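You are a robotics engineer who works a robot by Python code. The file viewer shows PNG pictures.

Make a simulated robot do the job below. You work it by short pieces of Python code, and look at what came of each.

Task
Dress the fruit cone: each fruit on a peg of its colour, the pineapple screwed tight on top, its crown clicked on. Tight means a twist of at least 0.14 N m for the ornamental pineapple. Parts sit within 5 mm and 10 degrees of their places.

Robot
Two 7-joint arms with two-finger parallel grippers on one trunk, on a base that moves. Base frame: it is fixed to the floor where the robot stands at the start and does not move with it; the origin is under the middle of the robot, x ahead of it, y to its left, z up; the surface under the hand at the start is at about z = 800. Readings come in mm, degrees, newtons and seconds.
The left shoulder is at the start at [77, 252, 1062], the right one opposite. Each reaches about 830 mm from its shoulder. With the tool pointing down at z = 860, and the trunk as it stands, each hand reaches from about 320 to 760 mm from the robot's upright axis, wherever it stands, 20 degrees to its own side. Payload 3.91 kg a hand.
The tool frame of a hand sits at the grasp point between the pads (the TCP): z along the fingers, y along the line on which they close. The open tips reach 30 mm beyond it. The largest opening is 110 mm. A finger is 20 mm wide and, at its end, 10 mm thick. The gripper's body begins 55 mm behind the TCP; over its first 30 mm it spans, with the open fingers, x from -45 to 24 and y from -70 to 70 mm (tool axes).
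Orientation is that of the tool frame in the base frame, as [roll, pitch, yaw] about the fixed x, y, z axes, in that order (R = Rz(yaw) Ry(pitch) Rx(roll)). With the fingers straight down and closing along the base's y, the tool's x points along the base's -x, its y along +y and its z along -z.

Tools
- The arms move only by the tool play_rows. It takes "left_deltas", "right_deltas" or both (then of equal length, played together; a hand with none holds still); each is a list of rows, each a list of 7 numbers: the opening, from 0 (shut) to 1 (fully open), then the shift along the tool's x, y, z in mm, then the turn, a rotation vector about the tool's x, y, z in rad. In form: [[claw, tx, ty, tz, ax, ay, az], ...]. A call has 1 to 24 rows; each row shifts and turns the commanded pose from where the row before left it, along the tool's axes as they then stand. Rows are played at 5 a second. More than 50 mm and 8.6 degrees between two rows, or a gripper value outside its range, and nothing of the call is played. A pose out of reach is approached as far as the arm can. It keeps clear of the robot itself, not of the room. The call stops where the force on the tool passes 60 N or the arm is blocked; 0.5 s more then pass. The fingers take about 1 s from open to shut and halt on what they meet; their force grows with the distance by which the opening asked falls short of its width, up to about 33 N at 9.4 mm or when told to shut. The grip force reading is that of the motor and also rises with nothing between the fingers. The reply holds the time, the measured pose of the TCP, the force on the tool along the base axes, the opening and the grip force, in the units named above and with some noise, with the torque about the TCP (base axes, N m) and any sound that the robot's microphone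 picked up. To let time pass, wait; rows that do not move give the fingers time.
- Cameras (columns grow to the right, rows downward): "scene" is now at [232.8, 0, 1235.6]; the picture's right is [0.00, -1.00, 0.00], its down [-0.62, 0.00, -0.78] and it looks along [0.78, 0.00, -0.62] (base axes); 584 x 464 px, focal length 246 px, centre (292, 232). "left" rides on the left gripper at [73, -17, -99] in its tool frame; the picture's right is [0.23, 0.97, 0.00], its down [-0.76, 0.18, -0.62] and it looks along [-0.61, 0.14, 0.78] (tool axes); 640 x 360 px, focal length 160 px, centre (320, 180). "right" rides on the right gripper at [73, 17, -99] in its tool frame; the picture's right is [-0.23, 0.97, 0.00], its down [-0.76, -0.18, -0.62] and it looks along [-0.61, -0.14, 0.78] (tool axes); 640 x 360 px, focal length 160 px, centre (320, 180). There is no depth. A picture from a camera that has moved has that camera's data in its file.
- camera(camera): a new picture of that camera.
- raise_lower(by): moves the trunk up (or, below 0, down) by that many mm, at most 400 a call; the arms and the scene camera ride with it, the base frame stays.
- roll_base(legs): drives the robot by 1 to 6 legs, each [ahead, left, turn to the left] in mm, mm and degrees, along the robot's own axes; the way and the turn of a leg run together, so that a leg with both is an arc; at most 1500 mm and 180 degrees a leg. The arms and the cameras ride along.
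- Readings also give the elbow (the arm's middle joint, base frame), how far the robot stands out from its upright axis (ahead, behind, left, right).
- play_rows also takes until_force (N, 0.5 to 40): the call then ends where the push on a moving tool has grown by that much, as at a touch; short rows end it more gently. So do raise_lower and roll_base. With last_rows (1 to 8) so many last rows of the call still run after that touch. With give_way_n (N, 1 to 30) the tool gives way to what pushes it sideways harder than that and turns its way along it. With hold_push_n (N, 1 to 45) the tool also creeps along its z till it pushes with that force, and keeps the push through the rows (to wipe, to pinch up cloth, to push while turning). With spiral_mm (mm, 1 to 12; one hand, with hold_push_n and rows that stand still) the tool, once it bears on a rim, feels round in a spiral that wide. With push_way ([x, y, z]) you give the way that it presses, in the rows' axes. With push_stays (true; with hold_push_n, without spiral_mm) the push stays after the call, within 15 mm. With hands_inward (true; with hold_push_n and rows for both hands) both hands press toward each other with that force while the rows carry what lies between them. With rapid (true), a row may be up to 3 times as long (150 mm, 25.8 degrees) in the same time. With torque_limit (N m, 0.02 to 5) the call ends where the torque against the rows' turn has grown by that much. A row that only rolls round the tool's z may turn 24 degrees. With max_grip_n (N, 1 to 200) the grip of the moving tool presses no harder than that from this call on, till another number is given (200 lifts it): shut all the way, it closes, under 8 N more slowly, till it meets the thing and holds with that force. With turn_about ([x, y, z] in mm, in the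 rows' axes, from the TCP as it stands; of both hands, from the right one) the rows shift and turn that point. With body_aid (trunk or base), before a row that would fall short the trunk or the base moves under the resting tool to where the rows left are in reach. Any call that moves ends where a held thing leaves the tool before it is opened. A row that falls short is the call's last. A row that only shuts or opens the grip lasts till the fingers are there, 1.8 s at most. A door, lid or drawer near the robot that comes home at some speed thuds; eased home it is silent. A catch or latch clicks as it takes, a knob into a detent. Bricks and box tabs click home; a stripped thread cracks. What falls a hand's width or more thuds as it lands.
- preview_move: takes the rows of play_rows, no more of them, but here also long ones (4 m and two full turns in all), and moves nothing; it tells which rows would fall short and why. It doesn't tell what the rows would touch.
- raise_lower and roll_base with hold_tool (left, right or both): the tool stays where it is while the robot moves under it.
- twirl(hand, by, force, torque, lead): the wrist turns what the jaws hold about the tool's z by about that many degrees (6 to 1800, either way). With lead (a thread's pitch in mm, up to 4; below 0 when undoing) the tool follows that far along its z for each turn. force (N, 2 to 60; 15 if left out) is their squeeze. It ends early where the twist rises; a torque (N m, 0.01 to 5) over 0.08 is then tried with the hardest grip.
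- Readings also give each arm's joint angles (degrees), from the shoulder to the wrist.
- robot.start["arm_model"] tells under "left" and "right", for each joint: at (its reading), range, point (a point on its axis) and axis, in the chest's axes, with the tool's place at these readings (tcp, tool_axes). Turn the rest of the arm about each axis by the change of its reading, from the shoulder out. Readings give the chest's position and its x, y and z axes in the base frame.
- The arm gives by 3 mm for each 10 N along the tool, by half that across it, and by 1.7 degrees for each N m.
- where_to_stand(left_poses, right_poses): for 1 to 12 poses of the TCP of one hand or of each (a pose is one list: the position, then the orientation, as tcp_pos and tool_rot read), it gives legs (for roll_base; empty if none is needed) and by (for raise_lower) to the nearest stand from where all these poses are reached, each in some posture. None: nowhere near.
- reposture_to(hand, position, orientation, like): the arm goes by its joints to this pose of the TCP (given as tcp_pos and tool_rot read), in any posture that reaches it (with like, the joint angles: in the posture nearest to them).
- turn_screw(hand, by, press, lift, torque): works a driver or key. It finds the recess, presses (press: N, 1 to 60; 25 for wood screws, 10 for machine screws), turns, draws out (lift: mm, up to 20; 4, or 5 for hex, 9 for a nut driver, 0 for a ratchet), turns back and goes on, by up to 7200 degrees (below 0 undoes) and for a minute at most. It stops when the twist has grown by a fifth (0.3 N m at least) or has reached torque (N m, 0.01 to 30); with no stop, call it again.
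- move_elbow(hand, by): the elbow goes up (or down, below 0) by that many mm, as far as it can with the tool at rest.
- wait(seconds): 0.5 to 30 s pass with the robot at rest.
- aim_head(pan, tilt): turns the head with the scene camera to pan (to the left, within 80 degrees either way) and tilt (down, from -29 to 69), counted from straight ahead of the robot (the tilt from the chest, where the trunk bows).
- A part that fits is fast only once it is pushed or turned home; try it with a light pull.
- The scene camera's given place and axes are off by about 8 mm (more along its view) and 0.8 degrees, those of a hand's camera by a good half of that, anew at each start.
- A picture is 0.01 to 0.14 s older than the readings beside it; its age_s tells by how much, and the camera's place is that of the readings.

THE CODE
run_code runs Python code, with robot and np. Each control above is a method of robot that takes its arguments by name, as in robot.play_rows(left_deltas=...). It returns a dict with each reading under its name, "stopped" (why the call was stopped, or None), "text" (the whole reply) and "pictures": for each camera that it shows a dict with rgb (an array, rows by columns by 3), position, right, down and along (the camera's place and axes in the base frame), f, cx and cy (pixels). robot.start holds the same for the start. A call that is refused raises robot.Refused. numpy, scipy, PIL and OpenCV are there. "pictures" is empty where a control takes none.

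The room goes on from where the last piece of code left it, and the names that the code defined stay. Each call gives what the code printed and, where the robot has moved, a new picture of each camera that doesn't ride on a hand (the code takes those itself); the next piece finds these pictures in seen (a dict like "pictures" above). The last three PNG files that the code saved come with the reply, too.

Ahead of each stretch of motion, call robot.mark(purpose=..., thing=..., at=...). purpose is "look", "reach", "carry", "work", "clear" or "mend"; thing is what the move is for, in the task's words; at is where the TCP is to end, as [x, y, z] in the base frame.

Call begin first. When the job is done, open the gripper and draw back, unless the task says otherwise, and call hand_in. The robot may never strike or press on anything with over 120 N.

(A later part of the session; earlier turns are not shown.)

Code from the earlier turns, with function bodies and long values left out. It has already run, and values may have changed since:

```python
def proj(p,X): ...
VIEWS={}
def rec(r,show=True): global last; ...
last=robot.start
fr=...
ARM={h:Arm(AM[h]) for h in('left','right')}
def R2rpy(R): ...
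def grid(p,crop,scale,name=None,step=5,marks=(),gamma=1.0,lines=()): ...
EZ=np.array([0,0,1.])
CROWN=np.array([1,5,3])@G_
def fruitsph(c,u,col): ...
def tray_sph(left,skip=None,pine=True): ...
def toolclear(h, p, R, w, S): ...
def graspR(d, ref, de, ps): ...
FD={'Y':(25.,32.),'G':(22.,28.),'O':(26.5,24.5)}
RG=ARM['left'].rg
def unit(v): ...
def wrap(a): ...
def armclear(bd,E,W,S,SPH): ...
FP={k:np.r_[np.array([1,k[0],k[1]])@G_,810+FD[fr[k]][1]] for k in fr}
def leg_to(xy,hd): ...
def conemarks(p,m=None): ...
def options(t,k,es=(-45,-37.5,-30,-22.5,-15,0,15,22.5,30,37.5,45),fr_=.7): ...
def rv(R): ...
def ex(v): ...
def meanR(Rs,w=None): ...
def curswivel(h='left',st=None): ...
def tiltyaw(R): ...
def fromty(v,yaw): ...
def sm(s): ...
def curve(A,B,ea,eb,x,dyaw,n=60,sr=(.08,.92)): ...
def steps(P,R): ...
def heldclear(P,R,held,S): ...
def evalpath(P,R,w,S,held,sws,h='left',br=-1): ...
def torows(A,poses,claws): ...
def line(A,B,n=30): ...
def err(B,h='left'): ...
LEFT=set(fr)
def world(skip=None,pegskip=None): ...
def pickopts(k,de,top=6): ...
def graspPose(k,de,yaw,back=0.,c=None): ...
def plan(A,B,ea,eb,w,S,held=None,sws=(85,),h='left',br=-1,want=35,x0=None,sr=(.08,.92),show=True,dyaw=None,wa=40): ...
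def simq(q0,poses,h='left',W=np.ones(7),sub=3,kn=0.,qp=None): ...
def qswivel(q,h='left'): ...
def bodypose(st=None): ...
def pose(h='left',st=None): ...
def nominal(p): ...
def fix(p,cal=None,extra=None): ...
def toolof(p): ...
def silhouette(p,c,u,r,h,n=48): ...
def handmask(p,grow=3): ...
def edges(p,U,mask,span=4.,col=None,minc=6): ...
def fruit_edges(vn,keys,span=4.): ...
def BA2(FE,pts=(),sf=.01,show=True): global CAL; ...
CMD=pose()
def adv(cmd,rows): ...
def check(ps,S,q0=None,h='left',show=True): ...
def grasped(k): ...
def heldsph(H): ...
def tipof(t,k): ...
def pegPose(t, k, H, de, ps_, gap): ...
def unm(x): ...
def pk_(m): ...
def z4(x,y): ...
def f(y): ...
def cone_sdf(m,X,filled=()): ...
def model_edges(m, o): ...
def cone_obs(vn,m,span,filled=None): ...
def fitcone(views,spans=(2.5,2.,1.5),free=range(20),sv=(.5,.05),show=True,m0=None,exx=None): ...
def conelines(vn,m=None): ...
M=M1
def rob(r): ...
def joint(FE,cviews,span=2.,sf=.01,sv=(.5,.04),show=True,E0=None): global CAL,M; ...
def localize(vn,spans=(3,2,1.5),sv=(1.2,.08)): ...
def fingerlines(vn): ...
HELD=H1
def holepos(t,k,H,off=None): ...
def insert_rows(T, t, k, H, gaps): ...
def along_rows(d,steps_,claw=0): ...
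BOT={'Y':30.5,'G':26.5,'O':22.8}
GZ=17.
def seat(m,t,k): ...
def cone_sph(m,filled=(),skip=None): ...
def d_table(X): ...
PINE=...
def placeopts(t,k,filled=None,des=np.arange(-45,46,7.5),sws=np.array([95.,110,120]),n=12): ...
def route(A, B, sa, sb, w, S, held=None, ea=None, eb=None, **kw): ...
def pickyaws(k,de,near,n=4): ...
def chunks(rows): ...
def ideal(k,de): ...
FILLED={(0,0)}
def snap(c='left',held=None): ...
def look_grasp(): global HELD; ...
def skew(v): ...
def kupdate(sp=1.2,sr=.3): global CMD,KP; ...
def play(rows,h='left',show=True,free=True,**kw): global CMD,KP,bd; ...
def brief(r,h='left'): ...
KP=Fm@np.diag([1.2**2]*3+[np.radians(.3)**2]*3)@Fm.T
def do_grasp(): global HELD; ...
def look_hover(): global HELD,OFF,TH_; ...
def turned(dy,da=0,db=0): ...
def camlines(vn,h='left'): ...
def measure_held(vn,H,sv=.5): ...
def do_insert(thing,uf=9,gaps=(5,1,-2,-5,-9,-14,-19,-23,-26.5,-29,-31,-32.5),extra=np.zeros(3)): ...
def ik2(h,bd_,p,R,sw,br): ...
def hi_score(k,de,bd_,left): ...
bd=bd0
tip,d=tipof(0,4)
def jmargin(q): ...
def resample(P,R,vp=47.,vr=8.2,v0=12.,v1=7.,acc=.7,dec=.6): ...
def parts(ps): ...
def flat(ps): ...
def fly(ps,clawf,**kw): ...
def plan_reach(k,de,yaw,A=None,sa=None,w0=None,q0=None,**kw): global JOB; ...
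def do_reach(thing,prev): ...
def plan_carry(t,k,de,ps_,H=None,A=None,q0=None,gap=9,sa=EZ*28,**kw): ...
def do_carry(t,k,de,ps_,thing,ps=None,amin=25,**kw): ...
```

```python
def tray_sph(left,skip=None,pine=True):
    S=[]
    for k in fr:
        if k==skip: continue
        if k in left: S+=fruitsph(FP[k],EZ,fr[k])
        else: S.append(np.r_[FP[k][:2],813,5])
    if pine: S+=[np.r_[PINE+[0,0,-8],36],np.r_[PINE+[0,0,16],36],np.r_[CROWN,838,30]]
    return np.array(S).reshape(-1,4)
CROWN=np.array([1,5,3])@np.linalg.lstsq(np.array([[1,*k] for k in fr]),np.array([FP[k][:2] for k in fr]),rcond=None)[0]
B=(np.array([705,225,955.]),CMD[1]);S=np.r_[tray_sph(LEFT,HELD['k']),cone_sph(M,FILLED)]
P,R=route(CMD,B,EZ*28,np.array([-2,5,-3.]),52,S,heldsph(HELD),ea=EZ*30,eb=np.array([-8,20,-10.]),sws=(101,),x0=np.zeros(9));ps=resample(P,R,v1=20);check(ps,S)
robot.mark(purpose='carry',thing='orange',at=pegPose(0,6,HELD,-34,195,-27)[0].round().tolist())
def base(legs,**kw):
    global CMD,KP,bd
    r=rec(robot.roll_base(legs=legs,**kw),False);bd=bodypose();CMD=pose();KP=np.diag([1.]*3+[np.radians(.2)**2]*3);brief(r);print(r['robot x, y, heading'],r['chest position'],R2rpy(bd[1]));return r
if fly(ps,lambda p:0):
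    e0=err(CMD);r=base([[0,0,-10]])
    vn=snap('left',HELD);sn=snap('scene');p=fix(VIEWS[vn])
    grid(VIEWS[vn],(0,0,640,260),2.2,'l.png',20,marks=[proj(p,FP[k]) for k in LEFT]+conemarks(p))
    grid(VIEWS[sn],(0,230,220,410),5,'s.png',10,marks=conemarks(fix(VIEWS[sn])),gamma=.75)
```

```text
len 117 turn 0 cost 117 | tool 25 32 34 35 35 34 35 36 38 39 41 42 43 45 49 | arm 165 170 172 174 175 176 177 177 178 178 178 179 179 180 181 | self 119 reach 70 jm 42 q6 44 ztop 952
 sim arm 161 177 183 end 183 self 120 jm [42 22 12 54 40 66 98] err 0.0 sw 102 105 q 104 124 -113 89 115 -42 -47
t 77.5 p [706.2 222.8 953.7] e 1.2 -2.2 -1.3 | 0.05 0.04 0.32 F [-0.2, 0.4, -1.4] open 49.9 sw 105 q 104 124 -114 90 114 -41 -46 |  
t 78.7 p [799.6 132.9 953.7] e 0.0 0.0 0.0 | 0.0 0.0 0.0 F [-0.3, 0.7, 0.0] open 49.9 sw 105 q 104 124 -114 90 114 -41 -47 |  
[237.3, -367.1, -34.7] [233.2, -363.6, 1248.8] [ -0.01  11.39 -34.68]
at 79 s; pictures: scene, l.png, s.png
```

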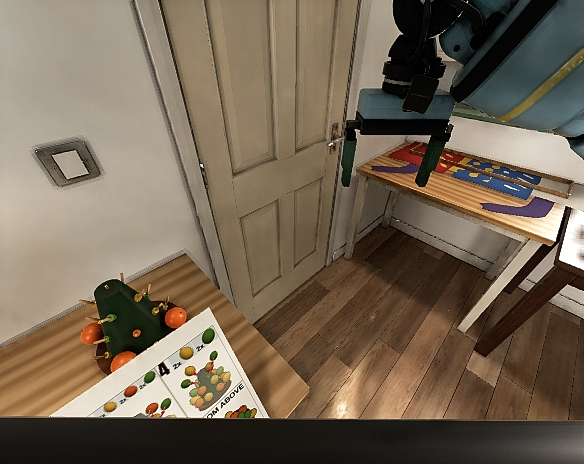

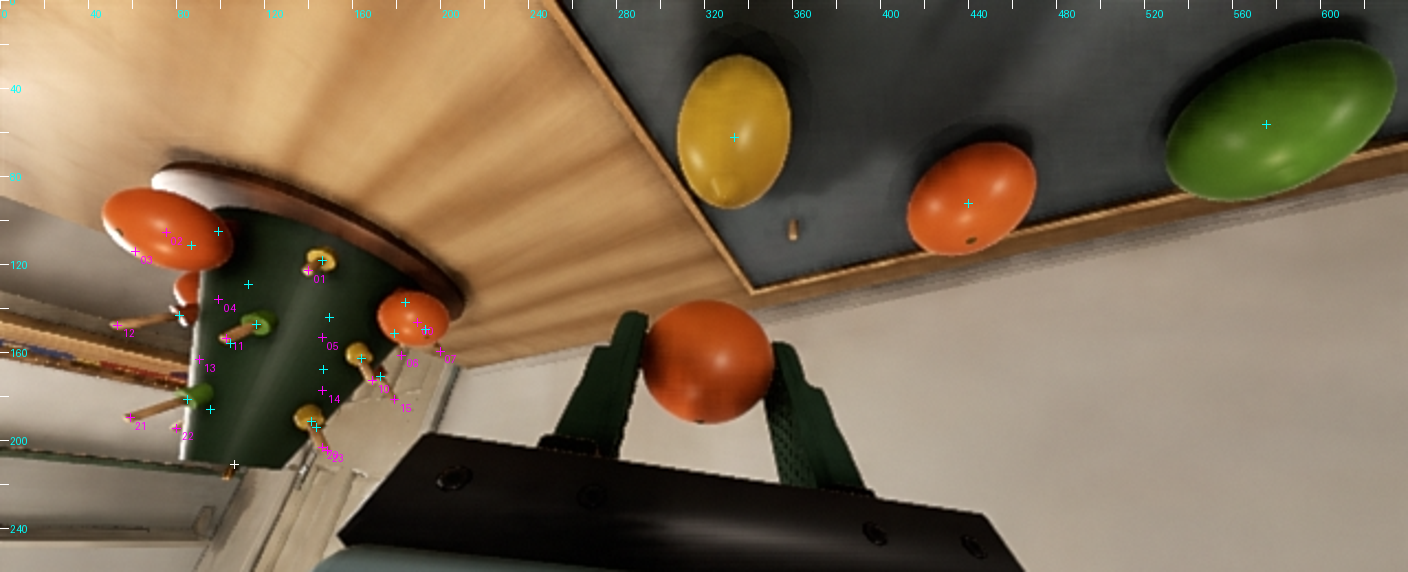

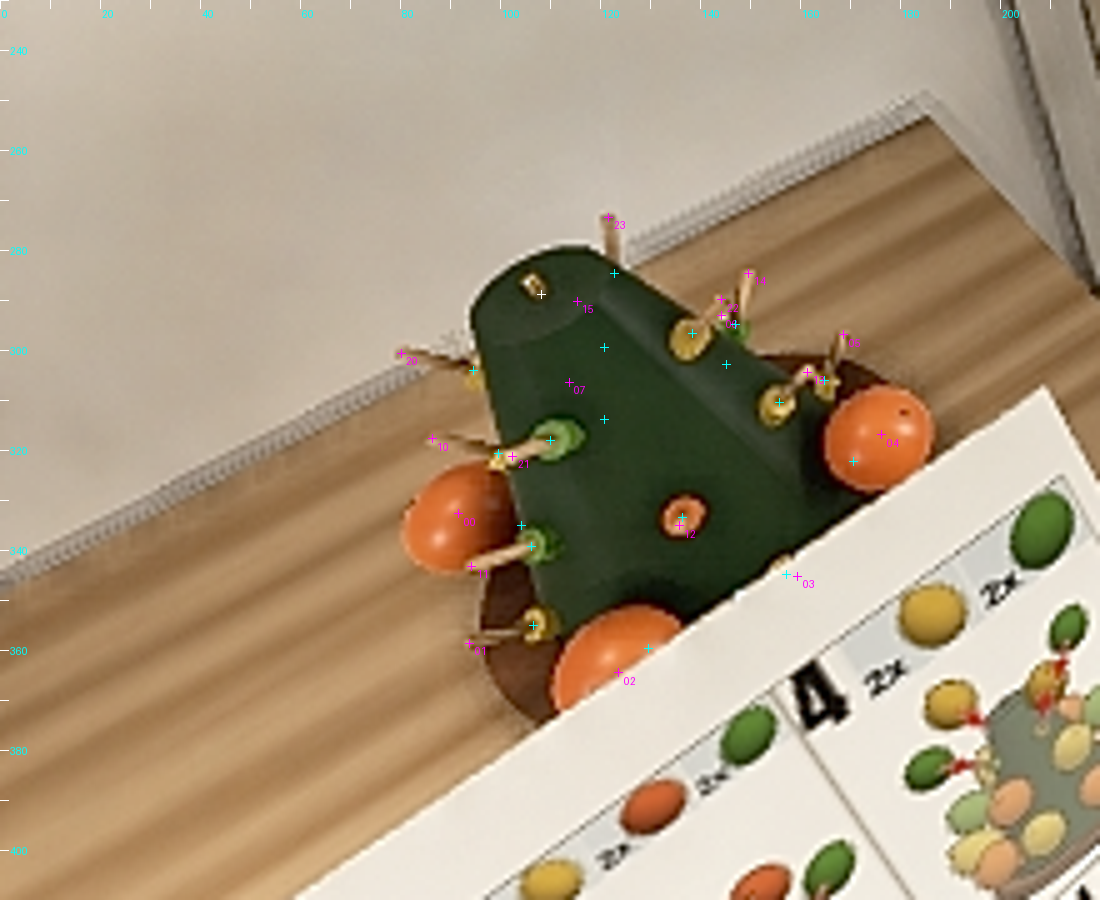

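```python
ps=plan_carry(0,6,-34,195,sa=np.array([0,-5,3.]),ea=np.array([0,-30,20.]),eb=np.array([10,-5,45.]),sb=tipof(0,6)[1]*4,gap=8,x0=np.array([-20,0,120,-20,-20,170,0,0,0.]))
print(np.array([p for p,_ in flat(ps)])[::2].round());print(robot.preview_move(left_deltas=torows(CMD,flat(ps),0))['text'])
```

```text
len 534 turn 52 cost 581 | tool 52 66 83 108 110 94 78 63 50 40 37 30 28 32 7 | arm 138 140 137 129 120 111 104 102 102 98 85 80 78 67 45 | self 77 reach 15 jm 26 q6 43 ztop 984
 sim arm 146 141 125 101 91 80 57 39 end 39 self 79 jm [ 68  22  35  34  51  25 129] err 0.0 sw 110 102 94 93 94 q 86 33 -90 38 85 -88 31
  rows 15 seated arm 15 tool [ 15. 234.  77.  29.] q 83 38 -91 48 84 -86 37
[[ 800.  119.  961.]
 [ 823.   48.  971.]
 [ 861.  -33.  972.]
 [ 904. -110.  980.]
 [ 940. -192.  984.]
 [ 951. -277.  966.]
 [ 942. -330.  922.]
 [ 935. -332.  899.]]
every row is in reach
at 79 s; pictures: scene
```

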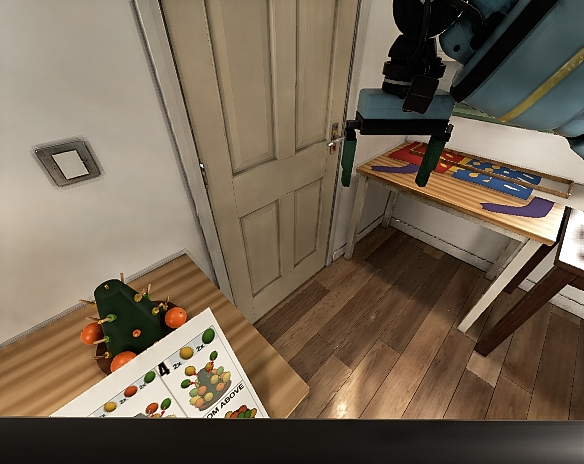

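```python
do_carry(0,6,-34,195,'orange',ps=ps,amin=10)
def seated_arm():
    t,k=JOB['peg'];tip,d=tipof(t,k);A=pose();Q=simq(last['left_joint angles'],resample(*line(A,(A[0]-d*36,A[1]))));c,C=bd;_,_,Pj,_=ARM['left'].fk(Q[-1]);Pj=Pj@C.T+c;S=cone_sph(M,FILLED)
    return armclear(bd,Pj[3],Pj[5],Pj[1],S[S[:,2]>940])[0]
print('arm room when seated',seated_arm())
sn=snap('scene');grid(VIEWS[sn],(0,200,220,380),4,'s.png',10,gamma=.75);
```

```text
t 82.0 p [ 934.5 -333.4  900.9] e -0.3 -1.9 1.5 | -0.14 -0.31 0.01 F [-0.9, 0.2, -0.1] open 49.9 sw 92 q 86 33 -88 39 83 -89 32 |  
 held 28 med 0.16 c [-0.09  0.11 17.58] moved [ 0.31 -0.25  0.31] 
 localize L34 168 med 0.31 shift [-0.13  1.03 -0.39 -0.03 -0.02  0.01]
 gap 8.4 side [-0.9 -1.1  0.4] angle 0.4
arm room when seated 14.549560816117577
at 82 s; pictures: scene, r.png, s.png
```

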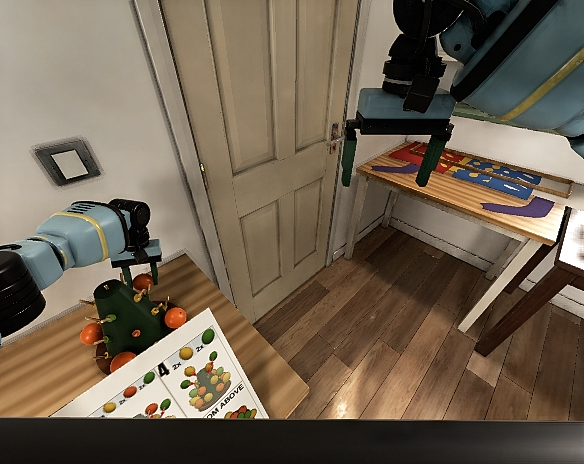

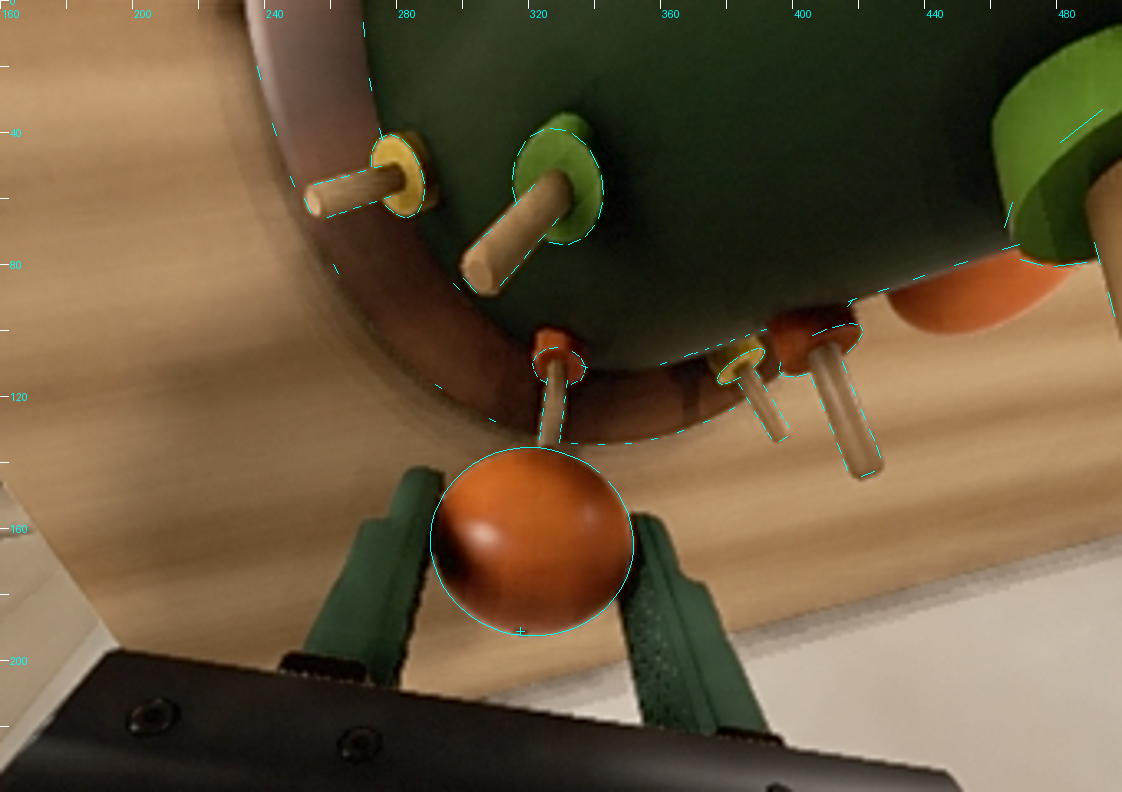

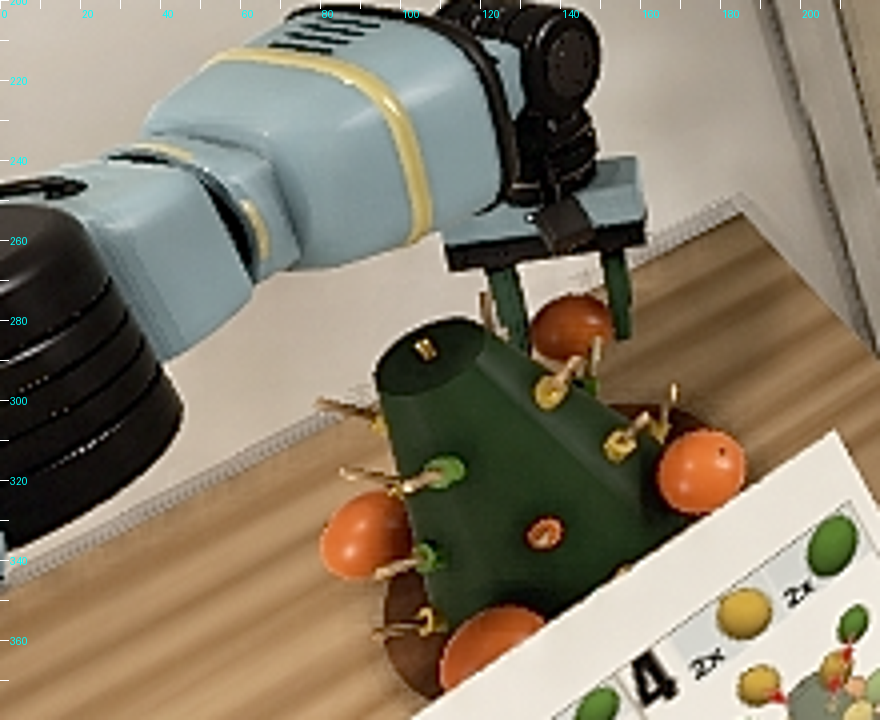

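```python
def ins(thing,**kw):
    global FILLED
    e=pose()[0]-CMD[0];g=do_insert(thing,extra=kw.pop('extra',e*.55),**kw)
    if g<-24.5: FILLED.add(JOB['peg']);return True
    return False
if ins('orange'):
    for k in(7,1,3,5): placeopts(0,k,n=5,sws=np.array([90.,100,110]))
```

```text
t 85.1 p [ 913.1 -322.5  875. ] e 0.0 0.0 0.0 | 0.17 0.17 0.02 F [-1.4, -2.5, 0.5] open 49.9 sw 95 q 84 38 -91 49 85 -86 37 | stopped in row 12 (left hand): the force on the tool changed by as much as  
 hole at -26.9 [ 0.7  0.8 -0.3] push 0.1
peg 0 7 Y 23
  de -45.0 ps 205.0 tool 8 279 25 31 arm 30 34 39 q 84 47 -94 55 86 -87 85 yaw 221
  de -37.5 ps 135.0 tool 7 261 27 25 arm 46 60 73 q 69 66 -79 66 118 -57 8 yaw 169
peg 0 1 Y 113
  de -22.5 ps 315.0 tool 12 181 183 22 arm 40 50 8 q -23 67 5 91 147 -44 -140 yaw 61
  de -15.0 ps 315.0 tool 11 166 193 22 arm 40 49 34 q -29 67 11 98 137 -36 -129 yaw 64
  de 15.0 ps 135.0 tool 11 154 181 22 arm 40 49 34 q -29 67 11 98 137 -36 51 yaw 244
  de 22.5 ps 135.0 tool 12 165 173 23 arm 40 50 8 q -23 67 5 91 147 -44 40 yaw 241
  de 37.5 ps 0.0 tool 11 150 190 41 arm 46 74 77 q 34 82 -49 110 73 -62 -4 yaw 113
peg 0 3 Y 203
  de -45.0 ps 210.0 tool 9 33 268 29 arm 38 40 40 q 72 72 -93 123 49 -53 -37 yaw 45
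  de -37.5 ps 135.0 tool 7 31 244 25 arm 32 54 57 q 87 43 -106 100 74 -97 -95 yaw 349
  de 30.0 ps 345.0 tool 8 17 299 34 arm 41 46 47 q 88 53 -106 114 61 -84 114 yaw 191
  de 37.5 ps 5.0 tool 9 26 280 39 arm 51 57 57 q 86 61 -104 117 61 -71 125 yaw 207
  de 45.0 ps 15.0 tool 8 32 269 35 arm 50 55 55 q 81 67 -99 118 63 -60 126 yaw 214
peg 0 5 Y 293
  de -22.5 ps 210.0 tool 9 170 136 27 arm 35 42 51 q 87 29 -101 58 77 -93 26 yaw 139
  de -15.0 ps 225.0 tool 10 173 136 23 arm 34 44 51 q 85 21 -101 43 76 -100 34 yaw 154
  de 15.0 ps 45.0 tool 10 221 109 23 arm 34 44 51 q 85 21 -101 43 76 -100 -146 yaw 334
  de 22.5 ps 30.0 tool 9 203 124 27 arm 35 42 51 q 87 29 -101 58 77 -93 -154 yaw 319
  de 30.0 ps 330.0 tool 9 249 90 28 arm 23 28 33 q 86 29 -98 39 100 -92 134 yaw 269
at 85 s; pictures: scene
```

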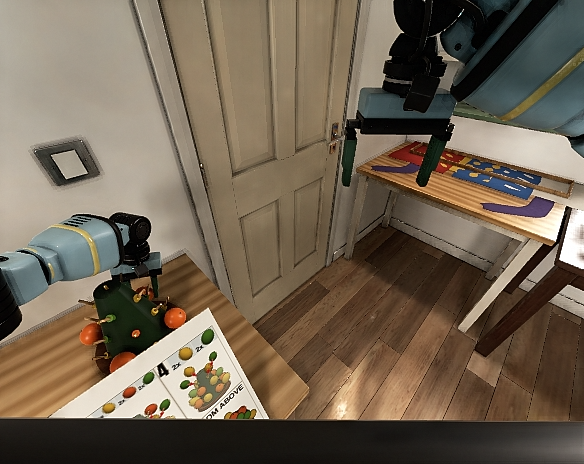

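```python
def pickyaws(k,de,near,n=3,show=True):
    Y=np.arange(0,360,7.5);R=graspR(EZ,np.array([1.,0,0]),np.full(len(Y),float(de)),Y);S=tray_sph(LEFT,k);w=2*FD[fr[k]][0];p=FP[k]-R[:,:,2]*GZ
    cl=np.min([toolclear('left',p-R[:,:,2]*s,R,w+16,S) for s in(0,25)],0);sw=np.arange(80,171,10.)
    q,E,W,Sh,cs=ik2('left',bd,np.repeat(p[:,None],len(sw),1),np.repeat(R[:,None],len(sw),1),np.tile(sw,(len(Y),1)),-1);da,ds=armclear(bd,E,W,Sh,np.zeros((0,4)))
    jm=np.minimum(q-RG[:,0],RG[:,1]-q).min(-1);sc=np.min([da,ds+15,jm*3,(642.8-np.linalg.norm(W-Sh,axis=-1))*2,np.abs(q[...,5])*1.5],0);j=sc.argmax(1)
    s=np.min([sc.max(1),cl[:,0]*3.5,cl[:,1],cl[:,2]],0);val=np.minimum(s,55)-sum(np.abs(wrap(Y-y)) for y in near)*.12
    for i in np.argsort(-val)[:n]:
        if show: print('  ',k,'yaw',Y[i],'tool',*cl[i].round().astype(int),'arm',int(sc[i].max()),'sw',sw[j[i]],'q',*q[i,j[i]].round().astype(int))
    return Y[val.argmax()]
y=pickyaws((4,0),-37.5,[170,169])
plan_reach((4,0),-37.5,y,ea=np.array([5,5,45.]),want=35)
ps=plan_carry(0,7,-37.5,135,ideal((4,0),-37.5),JOB['G'],JOB['Q'][-1],sb=tipof(0,7)[1]*3,eb=np.array([-5,15,45.]),gap=8,want=33)
```

```text
(4, 0) yaw 210.0 tool 23 123 154 12 arm 53 sw 140.0 q 73 105 -119 103 14 -36 123
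   (4, 0) yaw 217.5 tool 21 124 150 12 arm 61 sw 140.0 q 68 103 -114 103 20 -41 127
   (4, 0) yaw 225.0 tool 20 129 146 12 arm 67 sw 140.0 q 60 101 -106 102 25 -45 131
len 554 turn 60 cost 618 | tool 14 23 30 40 34 40 51 34 56 84 81 53 34 26 15 | arm 45 66 83 84 88 92 90 86 83 84 68 52 50 54 58 | self 83 reach 27 jm 18 q6 52 ztop 982
 leave 3 3 4 8 13 15 18 21 24 24 rows 17
 sim arm 28 79 89 92 101 90 72 80 85 end 85 self 86 jm [76 31 18 26 78 24 57] err 0.0 sw 94 93 101 114 128 133 q 87 108 -129 103 17 -37 115
  every row is in reach
len 413 turn 67 cost 497 | tool 28 45 53 55 55 54 54 57 61 47 37 32 36 23 10 | arm 71 75 76 78 81 85 90 90 86 83 81 81 76 61 53 | self 118 reach 57 jm 27 q6 49 ztop 933
 sim arm 87 99 114 105 90 60 56 end 56 self 120 jm [84 33 22 35 40 53 61] err 0.0 sw 131 122 112 102 102 q 78 65 -88 60 123 -61 4
  rows 13 seated arm 65 tool [  7. 261.  54.  25.] q 76 66 -89 66 123 -55 6
at 85 s; pictures: scene
```

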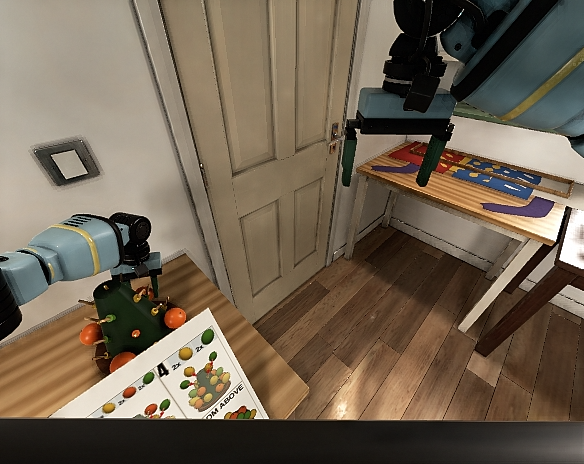

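```python
if do_reach('lemon','orange') and do_grasp(): do_carry(0,7,-37.5,135,'lemon',sb=tipof(0,7)[1]*3,eb=np.array([-5,15,45.]),gap=8,want=33)
```

```text
t 89.6 p [784.2 127.4 850.8] e -0.4 -0.4 1.3 | 0.12 -0.16 -0.03 F [0.1, 0.0, 0.3] open 65.7 sw 133 q 86 107 -128 103 17 -37 116 |  
 foreseen [ 0.17  0.22 18.35]
 held 57 med 0.11 c [ 0.15 -0.26 18.54] moved [-0.02 -0.48  0.19] 
t 90.6 p [784.6 127.4 851. ] e 0.2 -0.3 0.8 | 0.08 -0.2 -0.01 F [0.2, 0.8, -0.6] open 45.9 sw 133 q 86 107 -128 103 17 -37 116 |  {'left_mean force': [0.11, -0.02, 0.11]}
 foreseen [ 0.48 -0.04 18.51]
 held 38 med 0.08 c [ 0.29  0.41 18.49] moved [-0.2   0.01 -0.02] 
len 413 turn 67 cost 497 | tool 28 44 53 55 55 53 54 56 60 48 37 32 36 23 10 | arm 71 75 77 78 82 86 91 91 87 84 82 82 76 62 53 | self 118 reach 57 jm 27 q6 49 ztop 934
 sim arm 87 100 115 106 90 60 56 end 56 self 120 jm [85 34 22 35 41 53 60] err 0.0 sw 131 122 112 102 102 q 78 65 -87 60 123 -61 4
  rows 13 seated arm 66 tool [  7. 261.  54.  26.] q 75 66 -88 66 123 -55 6
t 93.7 p [ 938.1 -224.6  903.1] e 0.5 0.4 -1.2 | 0.0 -0.16 0.31 F [-0.1, -0.2, -0.7] open 45.9 sw 101 q 77 65 -86 60 122 -60 4 |  
 held 40 med 0.1 c [ 0.25  0.5  18.49] moved [-0.03  0.08  0.01] 
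 localize L38 98 med 0.38 shift [-1.04  0.06 -0.23  0.01 -0.03 -0.04]
 gap 6.8 side [ 0.3  0.7 -0.5] angle 0.3
at 94 s; pictures: scene, l.png, r.png
```

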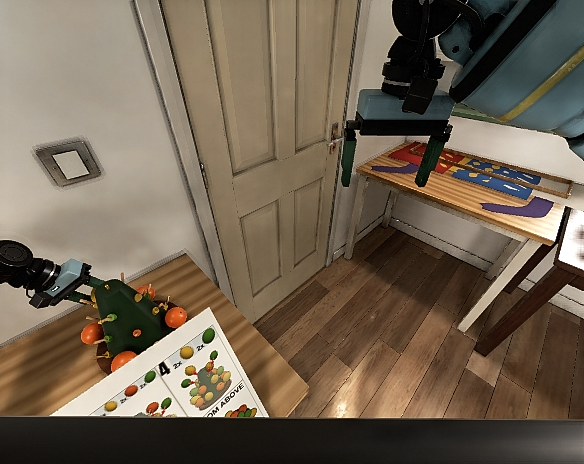

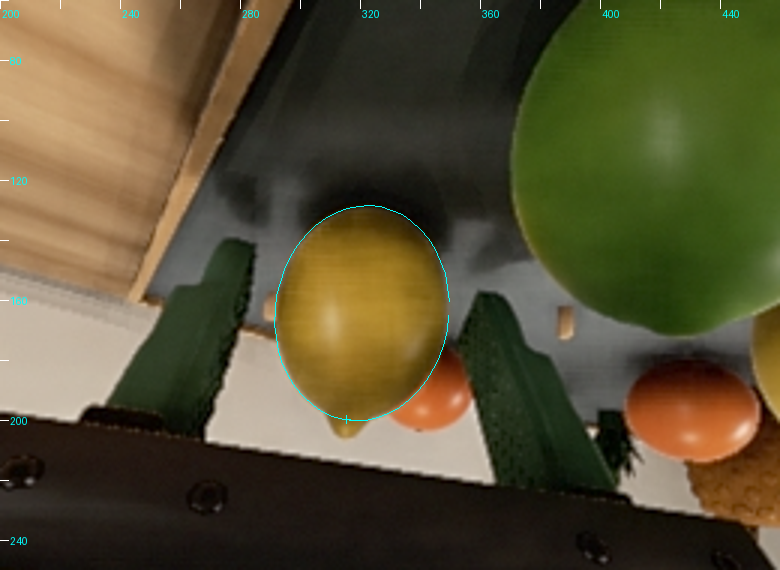

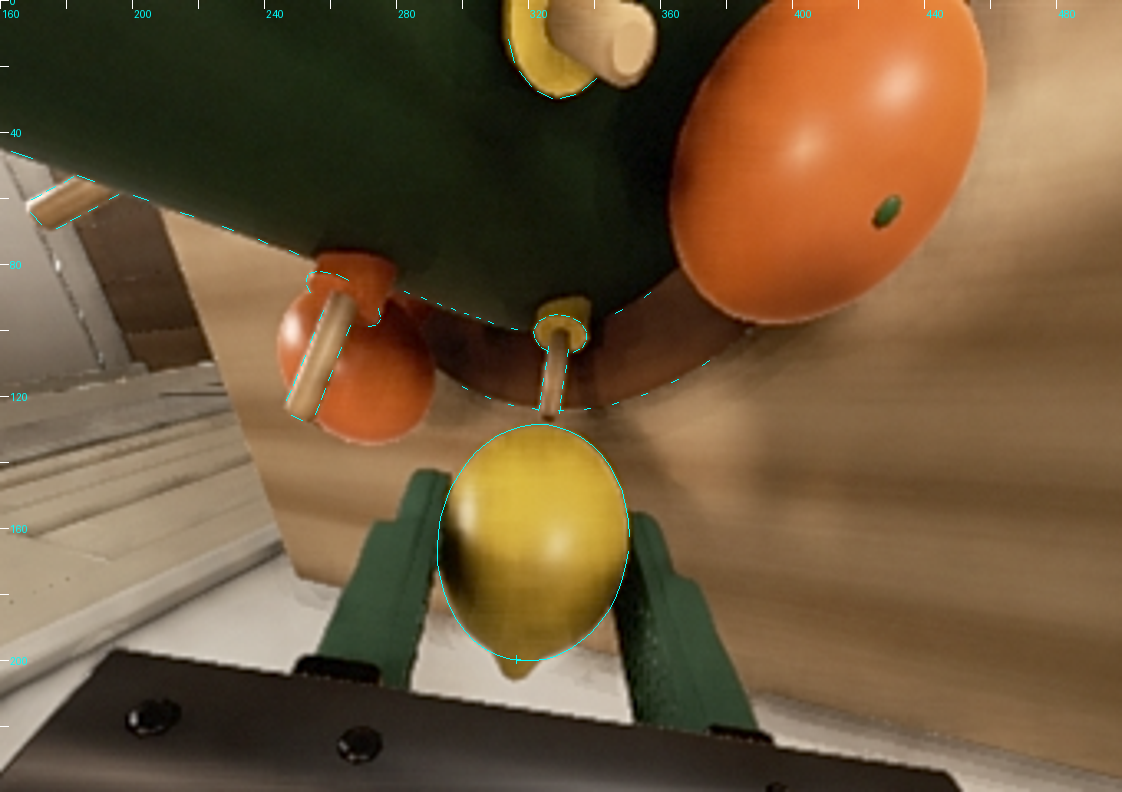

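```python
def fruitsph(c,u,col):
    r,h=FD[col];e=max(h-r,0)
    return [np.r_[c,r]] if col=='O' else [np.r_[c+u*e*s,r-(0 if s==0 else 1.3)] for s in(-1,0,1)]+[np.r_[c+u*(h+1.5),4.5]]
if ins('lemon'):
    y=pickyaws((2,0),37.5,[169,113]);y2=pickyaws((1,1),37.5,[169,113]);y2=pickyaws((1,2),37.5,[169,113])
    plan_reach((2,0),37.5,y,ea=np.array([-5,15,45.]),want=35)
    ps=plan_carry(0,1,37.5,0,ideal((2,0),37.5),JOB['G'],JOB['Q'][-1],gap=8,want=33)
```

```text
t 96.9 p [ 914.9 -235.3  878.7] e 0.0 0.0 0.0 | -0.01 -0.19 0.2 F [1.8, -0.5, 0.4] open 45.7 sw 103 q 73 66 -86 66 122 -55 7 | stopped in row 12 (left hand): the force on the tool changed by as much as  
 hole at -28.5 [ 0.  -0.1  0. ] push 1.3
   (2, 0) yaw 105.0 tool 17 85 287 12 arm 59 sw 170.0 q -35 113 -33 116 63 -49 9
   (2, 0) yaw 135.0 tool 15 130 227 12 arm 90 sw 150.0 q -3 101 -50 103 87 -62 1
   (2, 0) yaw 112.5 tool 14 102 272 12 arm 70 sw 170.0 q -36 113 -32 113 72 -47 7
   (1, 1) yaw 150.0 tool 8 139 283 12 arm 81 sw 160.0 q 46 106 -109 102 90 -54 -2
   (1, 1) yaw 157.5 tool 4 156 272 12 arm 82 sw 160.0 q 48 106 -111 99 98 -55 -3
   (1, 1) yaw 142.5 tool 3 122 296 12 arm 80 sw 160.0 q 46 107 -109 106 83 -54 -1
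   (1, 2) yaw 165.0 tool 14 242 262 12 arm 60 sw 170.0 q 56 104 -127 79 116 -53 -24
   (1, 2) yaw 157.5 tool 14 225 271 12 arm 71 sw 170.0 q 52 105 -123 84 109 -50 -22
   (1, 2) yaw 172.5 tool 15 252 255 12 arm 45 sw 170.0 q 61 104 -132 75 123 -56 -24
len 462 turn 86 cost 608 | tool 10 15 34 32 36 47 64 75 74 74 76 66 52 34 15 | arm 62 61 59 58 62 73 88 90 92 95 90 72 48 28 15 | self 122 reach 68 jm 13 q6 59 ztop 941
 leave 3 3 4 7 11 13 13 15 18 23 rows 16
 sim arm 68 59 70 94 104 92 46 42 end 42 self 122 jm [ 88  43  36  21  42  30 162] err 0.0 sw 102 101 106 111 127 137 q 63 100 -111 116 55 -73 -8
  every row is in reach
len 314 turn 45 cost 366 | tool 27 34 37 43 50 51 51 52 56 60 66 71 55 37 15 | arm 19 23 27 29 33 39 45 52 60 68 75 81 85 86 85 | self 120 reach 248 jm 12 q6 63 ztop 925
 sim arm 43 57 73 92 100 99 end 99 self 131 jm [ 89  39  37  20  84  36 159] err 0.0 sw 131 116 107 106 q 79 89 -96 114 78 -58 -4
  rows 11 seated arm 89 tool [ 11. 158. 190.  41.] q 78 83 -97 110 76 -55 -2
at 97 s; pictures: scene
```

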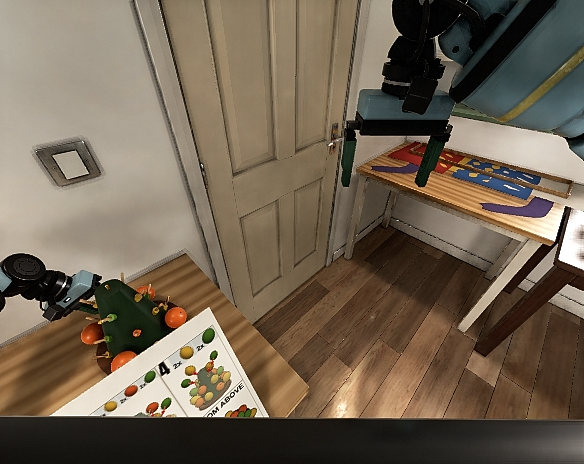

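```python
BOT['Y']=29.5
def go(k,de,yaw,t,kk,ps_,thing,prev,rk={},ck={},amin=28):
    plan_reach(k,de,yaw,**rk);Q,da=check(flat(JOB['ps']),world(),show=False)
    if da[1:].min()<min(amin,da[0]): print('reach: arm too close');return False
    if do_reach(thing,prev) and do_grasp(): return do_carry(t,kk,de,ps_,thing,**ck)
    print('stopped short');return False
def do_grasp():
    global HELD
    k=JOB['k'];t,R=toolof(VIEWS[JOB['view']]);FP[k]=t+R@HELD['c'];s=HELD['c']-[0,.2,GZ]+R.T@(pose()[0]-CMD[0])*.5;s=s*(np.abs(s)>[1.8,.7,2.2])
    rows=([[(2*FD[fr[k]][0]+17)/110,*map(float,s),0,0,0]] if s.any() else [])+[[0,0,0,0,0,0,0]]
    r=play(rows);vn=snap();t,R=toolof(VIEWS[vn]);c=R.T@(FP[k]-t);print(' foreseen',c.round(2));c[1]=.35
    HELD=measure_held(vn,dict(col=fr[k],c=c,u=R.T@EZ,k=k));LEFT.discard(k);JOB['gview']=vn
    return abs(r['left_opening']-(2*FD[fr[k]][0]-2.8))<2.5
go((2,0),37.5,135,0,1,0,'lemon','lemon',dict(ea=np.array([-5,15,45.]),want=35),dict(gap=8,want=33))
```

```text
len 452 turn 64 cost 548 | tool 10 16 35 32 36 45 59 66 67 69 70 51 35 23 15 | arm 62 61 59 59 62 70 84 85 87 89 93 96 86 76 65 | self 122 reach 68 jm 14 q6 59 ztop 938
 leave 3 3 4 7 11 13 13 15 19 23 rows 14
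 sim arm 68 60 71 96 111 93 82 end 80 self 122 jm [ 89  45  38  37  42  28 165] err 0.0 sw 100 105 111 124 135 q 65 99 -108 103 79 -74 -1
  every row is in reach
t 100.8 p [631.   98.6 849.6] e -1.6 0.1 0.1 | 0.18 0.22 0.21 F [0.1, -0.5, 0.2] open 66.8 sw 136 q 61 99 -104 104 80 -74 0 |  
 foreseen [-1.32  1.24 16.27]
 held 68 med 0.07 c [-2.03  1.6  15.79] moved [-0.7   0.37 -0.48] 
t 102.0 p [632.   98.6 849.6] e -0.8 -0.6 -0.1 | 0.14 0.17 0.22 F [-0.1, -0.1, 0.0] open 45.8 sw 136 q 61 99 -104 104 80 -74 -1 |  
 foreseen [-1.43  0.72 16.27]
 held 45 med 0.06 c [-1.7   0.29 16.11] moved [-0.27 -0.06 -0.16] 
len 313 turn 49 cost 374 | tool 27 37 38 38 46 49 49 51 54 59 65 70 54 36 14 | arm 58 60 60 60 60 61 64 67 70 73 77 81 84 85 84 | self 124 reach 215 jm 11 q6 64 ztop 923
 sim arm 83 88 88 97 100 96 end 96 self 132 jm [ 95  41  44  25  83  36 166] err 0.0 sw 130 117 107 106 q 74 89 -90 115 78 -58 -4
  rows 11 seated arm 85 tool [ 11. 158. 190.  39.] q 73 84 -91 110 76 -56 -2
t 104.7 p [ 769.9 -165.7  904.1] e -0.1 0.4 1.0 | 0.15 0.19 -0.02 F [-0.5, -0.2, -0.2] open 45.8 sw 106 q 74 89 -90 114 78 -58 -4 |  
 held 45 med 0.08 c [-1.71  0.33 16.11] moved [-0.01  0.05  0.  ] 
 localize L41 4 med 0.65 shift [ 0.11  0.03 -0.01  0.   -0.    0.  ]
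 gap 9.1 side [-0.  -0.1  0.1] angle 0.2
at 105 s; pictures: scene, l.png, r.png
```

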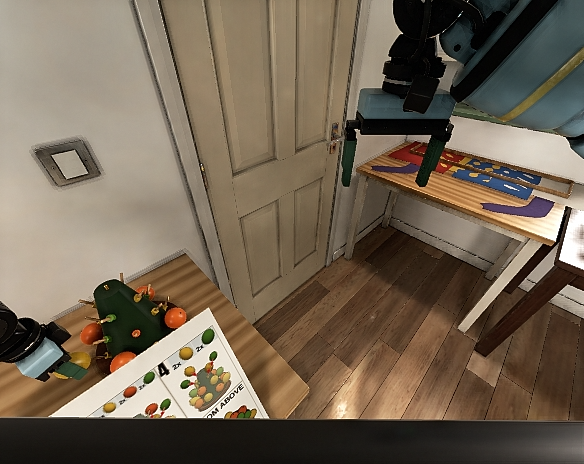

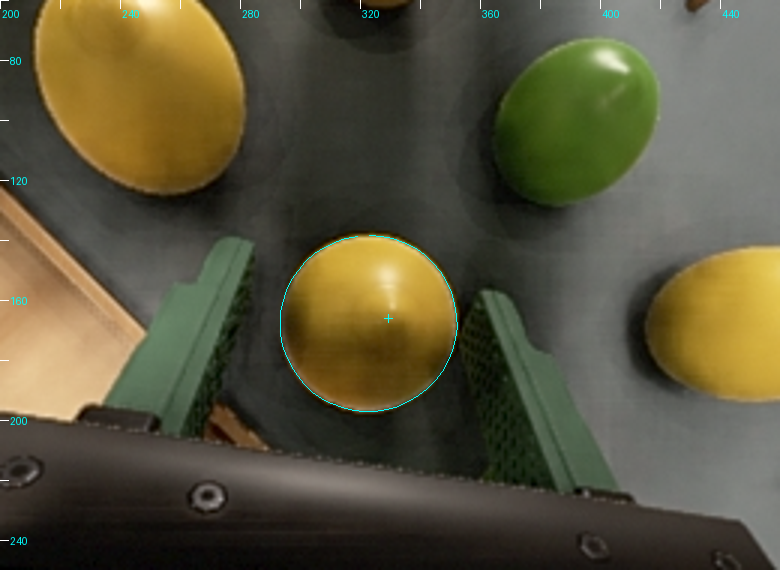

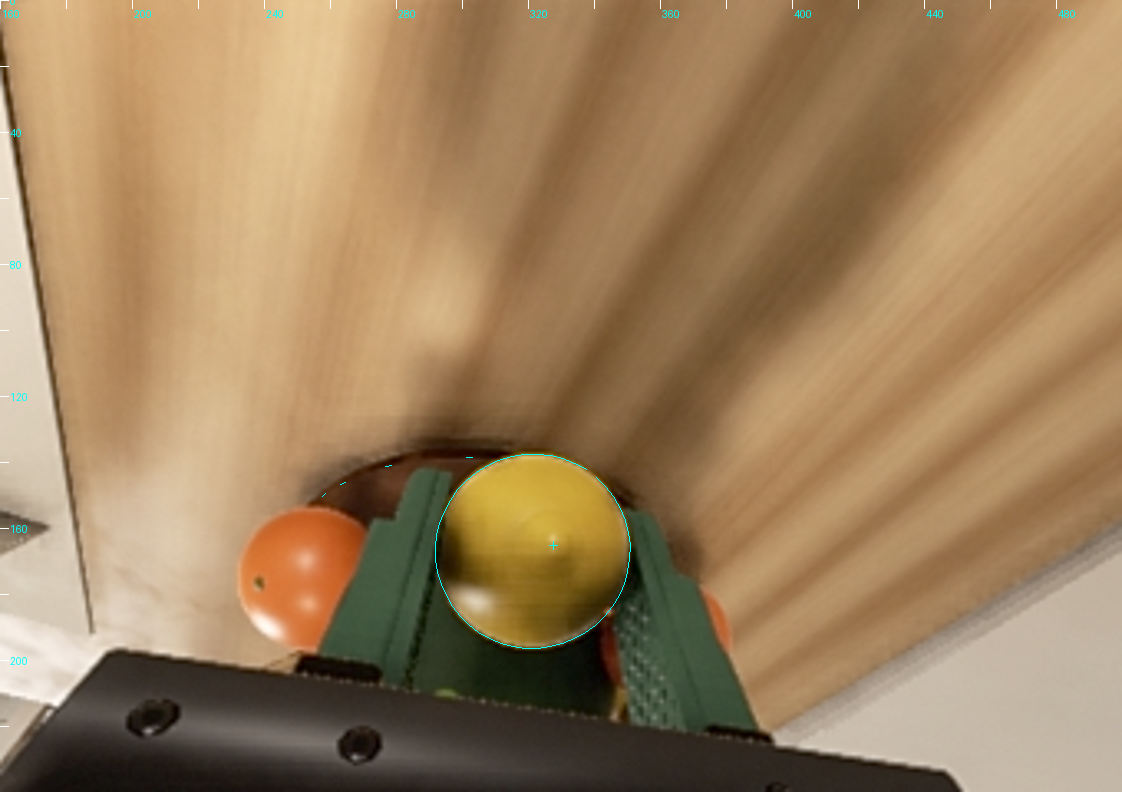

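```python
ok=ins('lemon')
if ok:
    y=pickyaws((1,2),37.5,[113,207]);placeopts(0,3,des=np.array([34,37.5,41]),n=3,sws=np.array([90.,100,110]))
    plan_reach((1,2),37.5,y,want=35)
    ps=plan_carry(0,3,37.5,5,ideal((1,2),37.5),JOB['G'],JOB['Q'][-1],gap=7,want=30,sb=tipof(0,3)[1]*3,eb=np.array([5,5,45.]))
    print(np.array([p for p,_ in flat(ps)])[::2].round())
```

```text
t 107.7 p [ 781.1 -189.6  879.2] e 0.0 0.0 0.0 | 0.18 0.29 -0.03 F [-1.6, 0.9, 2.8] open 45.8 sw 107 q 76 83 -95 109 76 -56 -2 | stopped in row 12 (left hand): the force on the tool changed by as much as  
 hole at -27.2 [ 0.9 -0.5  0.8] push 3.0
   (1, 2) yaw 165.0 tool 14 242 262 12 arm 59 sw 170.0 q 56 104 -127 79 117 -53 -24
   (1, 2) yaw 157.5 tool 14 225 271 12 arm 70 sw 170.0 q 52 105 -124 84 109 -50 -22
   (1, 2) yaw 187.5 tool 20 266 248 12 arm 45 sw 100.0 q 127 132 -132 65 73 -100 -15
peg 0 3 Y 203
  de 34.0 ps 5.0 tool 8 24 284 38 arm 46 51 54 q 85 60 -104 118 57 -73 128 yaw 207
  de 37.5 ps 0.0 tool 10 27 280 40 arm 53 63 64 q 85 59 -104 115 63 -73 120 yaw 203
  de 41.0 ps 0.0 tool 10 30 276 41 arm 54 63 66 q 85 60 -103 113 67 -71 117 yaw 203
len 519 turn 67 cost 588 | tool 13 25 43 72 88 84 63 43 43 51 34 45 31 22 15 | arm 102 108 108 102 93 89 92 98 108 119 133 145 144 140 134 | self 115 reach 118 jm 18 q6 58 ztop 933
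 leave 3 3 4 6 10 13 15 18 22 25 rows 16
 sim arm 93 105 99 108 131 159 152 140 end 137 self 126 jm [ 91  28  11  25  57  41 151] err 0.0 sw 106 109 119 130 148 159 q 74 108 -136 79 107 -59 -21
  every row is in reach
len 700 turn 76 cost 844 | tool 28 31 28 46 66 47 46 56 51 43 28 25 16 19 8 | arm 138 145 153 140 123 103 91 87 93 101 100 99 89 70 48 | self 109 reach 123 jm 5 q6 67 ztop 1001
 sim arm 146 166 156 132 114 107 104 87 68 44 end 43 self 117 jm [98 21 16 17 45 32 47] err 0.0 sw 151 136 124 113 99 88 88 q 70 61 -83 122 58 -82 125
  rows 20 seated arm 53 tool [  9.  61. 279.  38.] q 68 62 -83 116 57 -77 120
[[ 523.  267.  866.]
 [ 527.  226.  925.]
 [ 539.  148.  966.]
 [ 557.   64.  992.]
 [ 581.  -22. 1001.]
 [ 611. -106.  996.]
 [ 645. -187.  980.]
 [ 680. -267.  962.]
 [ 702. -319.  939.]
 [ 704. -333.  912.]]
at 108 s; pictures: scene
```

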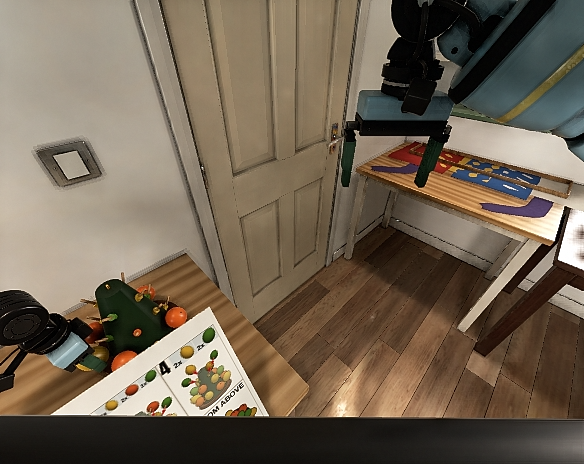

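```python
placeopts(0,3,des=np.array([-50,-45,-41,-37.5,45,50]),n=8,sws=np.array([90.,100,110]))
for k in[(3,1),(1,2),(1,1),(1,0)]: pickyaws(k,-45,[113,45],1);pickyaws(k,43,[113,207],1)
for de,psi,k,y in[(-45,210,(3,1),150),(43,5,(1,2),165)]:
    G=graspPose(k,de,y);q0=np.array([80,108,-130,80,107,-59,-21.])
    for x0,eb in[(np.array([30,0,130,40,0,130,0,0,0.]),np.array([5,0,60.])),(np.array([30,0,60,20,0,40,0,0,0.]),np.array([-5,40,30.]))]:
        ps=plan_carry(0,3,de,psi,ideal(k,de),G,simq(q0,[G]*3)[-1],gap=6,want=32,sb=tipof(0,3)[1]*2,eb=eb,x0=x0,sws=(90,110))
```

```text
peg 0 3 Y 203
  de -50.0 ps 215.0 tool 8 40 265 26 arm 34 44 44 q 61 75 -84 121 50 -45 -39 yaw 48
  de -45.0 ps 215.0 tool 9 26 275 26 arm 34 38 38 q 66 73 -90 123 43 -50 -31 yaw 49
  de -41.0 ps 210.0 tool 9 22 275 29 arm 36 39 39 q 73 70 -96 123 45 -56 -33 yaw 46
  de -37.5 ps 135.0 tool 7 32 243 24 arm 33 54 57 q 86 42 -106 99 73 -97 -95 yaw 349
  de 45.0 ps 15.0 tool 7 33 268 35 arm 50 57 57 q 80 67 -99 117 63 -60 126 yaw 214
   (3, 1) yaw 120.0 tool 13 282 220 12 arm 48 sw 90.0 q 138 131 -130 46 124 -80 -113
   (3, 1) yaw 157.5 tool 17 264 88 12 arm 79 sw 140.0 q 36 84 -79 54 103 -83 -23
   (1, 2) yaw 30.0 tool 20 284 235 12 arm 34 sw 170.0 q -48 76 -21 38 147 -87 159
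   (1, 2) yaw 165.0 tool 13 244 246 12 arm 53 sw 170.0 q 58 101 -129 76 116 -58 -22
   (1, 1) yaw 90.0 tool 9 226 359 12 arm 26 sw 120.0 q 115 137 -138 63 133 -84 -142
   (1, 1) yaw 150.0 tool 5 147 270 12 arm 89 sw 160.0 q 43 103 -106 100 92 -59 -1
   (1, 0) yaw 22.5 tool 10 141 232 12 arm 24 sw 140.0 q 92 109 -139 89 120 -75 -162
   (1, 0) yaw 150.0 tool 24 84 272 12 arm 70 sw 170.0 q -32 108 -38 109 102 -49 11
len 621 turn 124 cost 841 | tool 25 42 33 38 77 78 68 59 53 44 31 25 19 19 6 | arm 144 151 157 151 124 94 72 59 60 63 72 75 70 54 33 | self 96 reach 105 jm 6 q6 51 ztop 977
 sim arm 144 160 160 122 90 79 92 89 57 43 end 43 self 98 jm [45  2 22 14 39 56 89] err 0.0 sw 94 104 107 104 100 101 104 q 89 71 -112 128 48 -53 -29
  rows 19 seated arm 55 tool [  9.  61. 267.  28.] q 88 71 -113 122 49 -48 -33
len 589 turn 126 cost 853 | tool 25 43 35 34 66 91 75 63 55 49 46 24 19 18 6 | arm 144 149 153 154 138 109 83 59 44 39 40 42 46 41 33 | self 96 reach 105 jm 5 q6 51 ztop 965
 sim arm 143 157 162 148 115 79 60 69 61 45 end 44 self 98 jm [45  2 22 13 39 50 89] err 0.0 sw 96 102 103 101 103 106 108 q 99 69 -122 128 48 -50 -26
  rows 20 seated arm 57 tool [  9.  61. 267.  28.] q 97 69 -124 122 48 -45 -29
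len 734 turn 63 cost 856 | tool 28 34 30 41 61 92 71 69 64 55 34 28 19 17 6 | arm 122 128 134 137 137 120 103 94 93 92 88 84 79 71 57 | self 107 reach 114 jm 3 q6 77 ztop 1004
 sim arm 137 163 167 148 130 120 112 86 66 58 end 58 self 118 jm [92 24 13 14 57 34 51] err 0.0 sw 156 133 119 109 97 88 90 q 71 63 -84 119 65 -77 120
  rows 19 seated arm 57 tool [  8.  70. 272.  39.] q 70 63 -84 114 64 -73 116
len 693 turn 71 cost 936 | tool 28 33 30 40 70 89 107 81 69 61 47 33 19 11 6 | arm 122 129 136 141 145 144 133 119 102 85 73 66 71 66 57 | self 107 reach 114 jm 2 q6 74 ztop 1000
 sim arm 136 163 171 168 144 119 100 83 63 58 end 58 self 118 jm [94 20 13 13 48 34 51] err 0.0 sw 157 134 120 113 106 93 90 q 71 63 -84 119 65 -77 120
  rows 19 seated arm 58 tool [  8.  70. 272.  39.] q 70 63 -85 114 64 -73 116
at 108 s; pictures: none, as the robot has not moved
```

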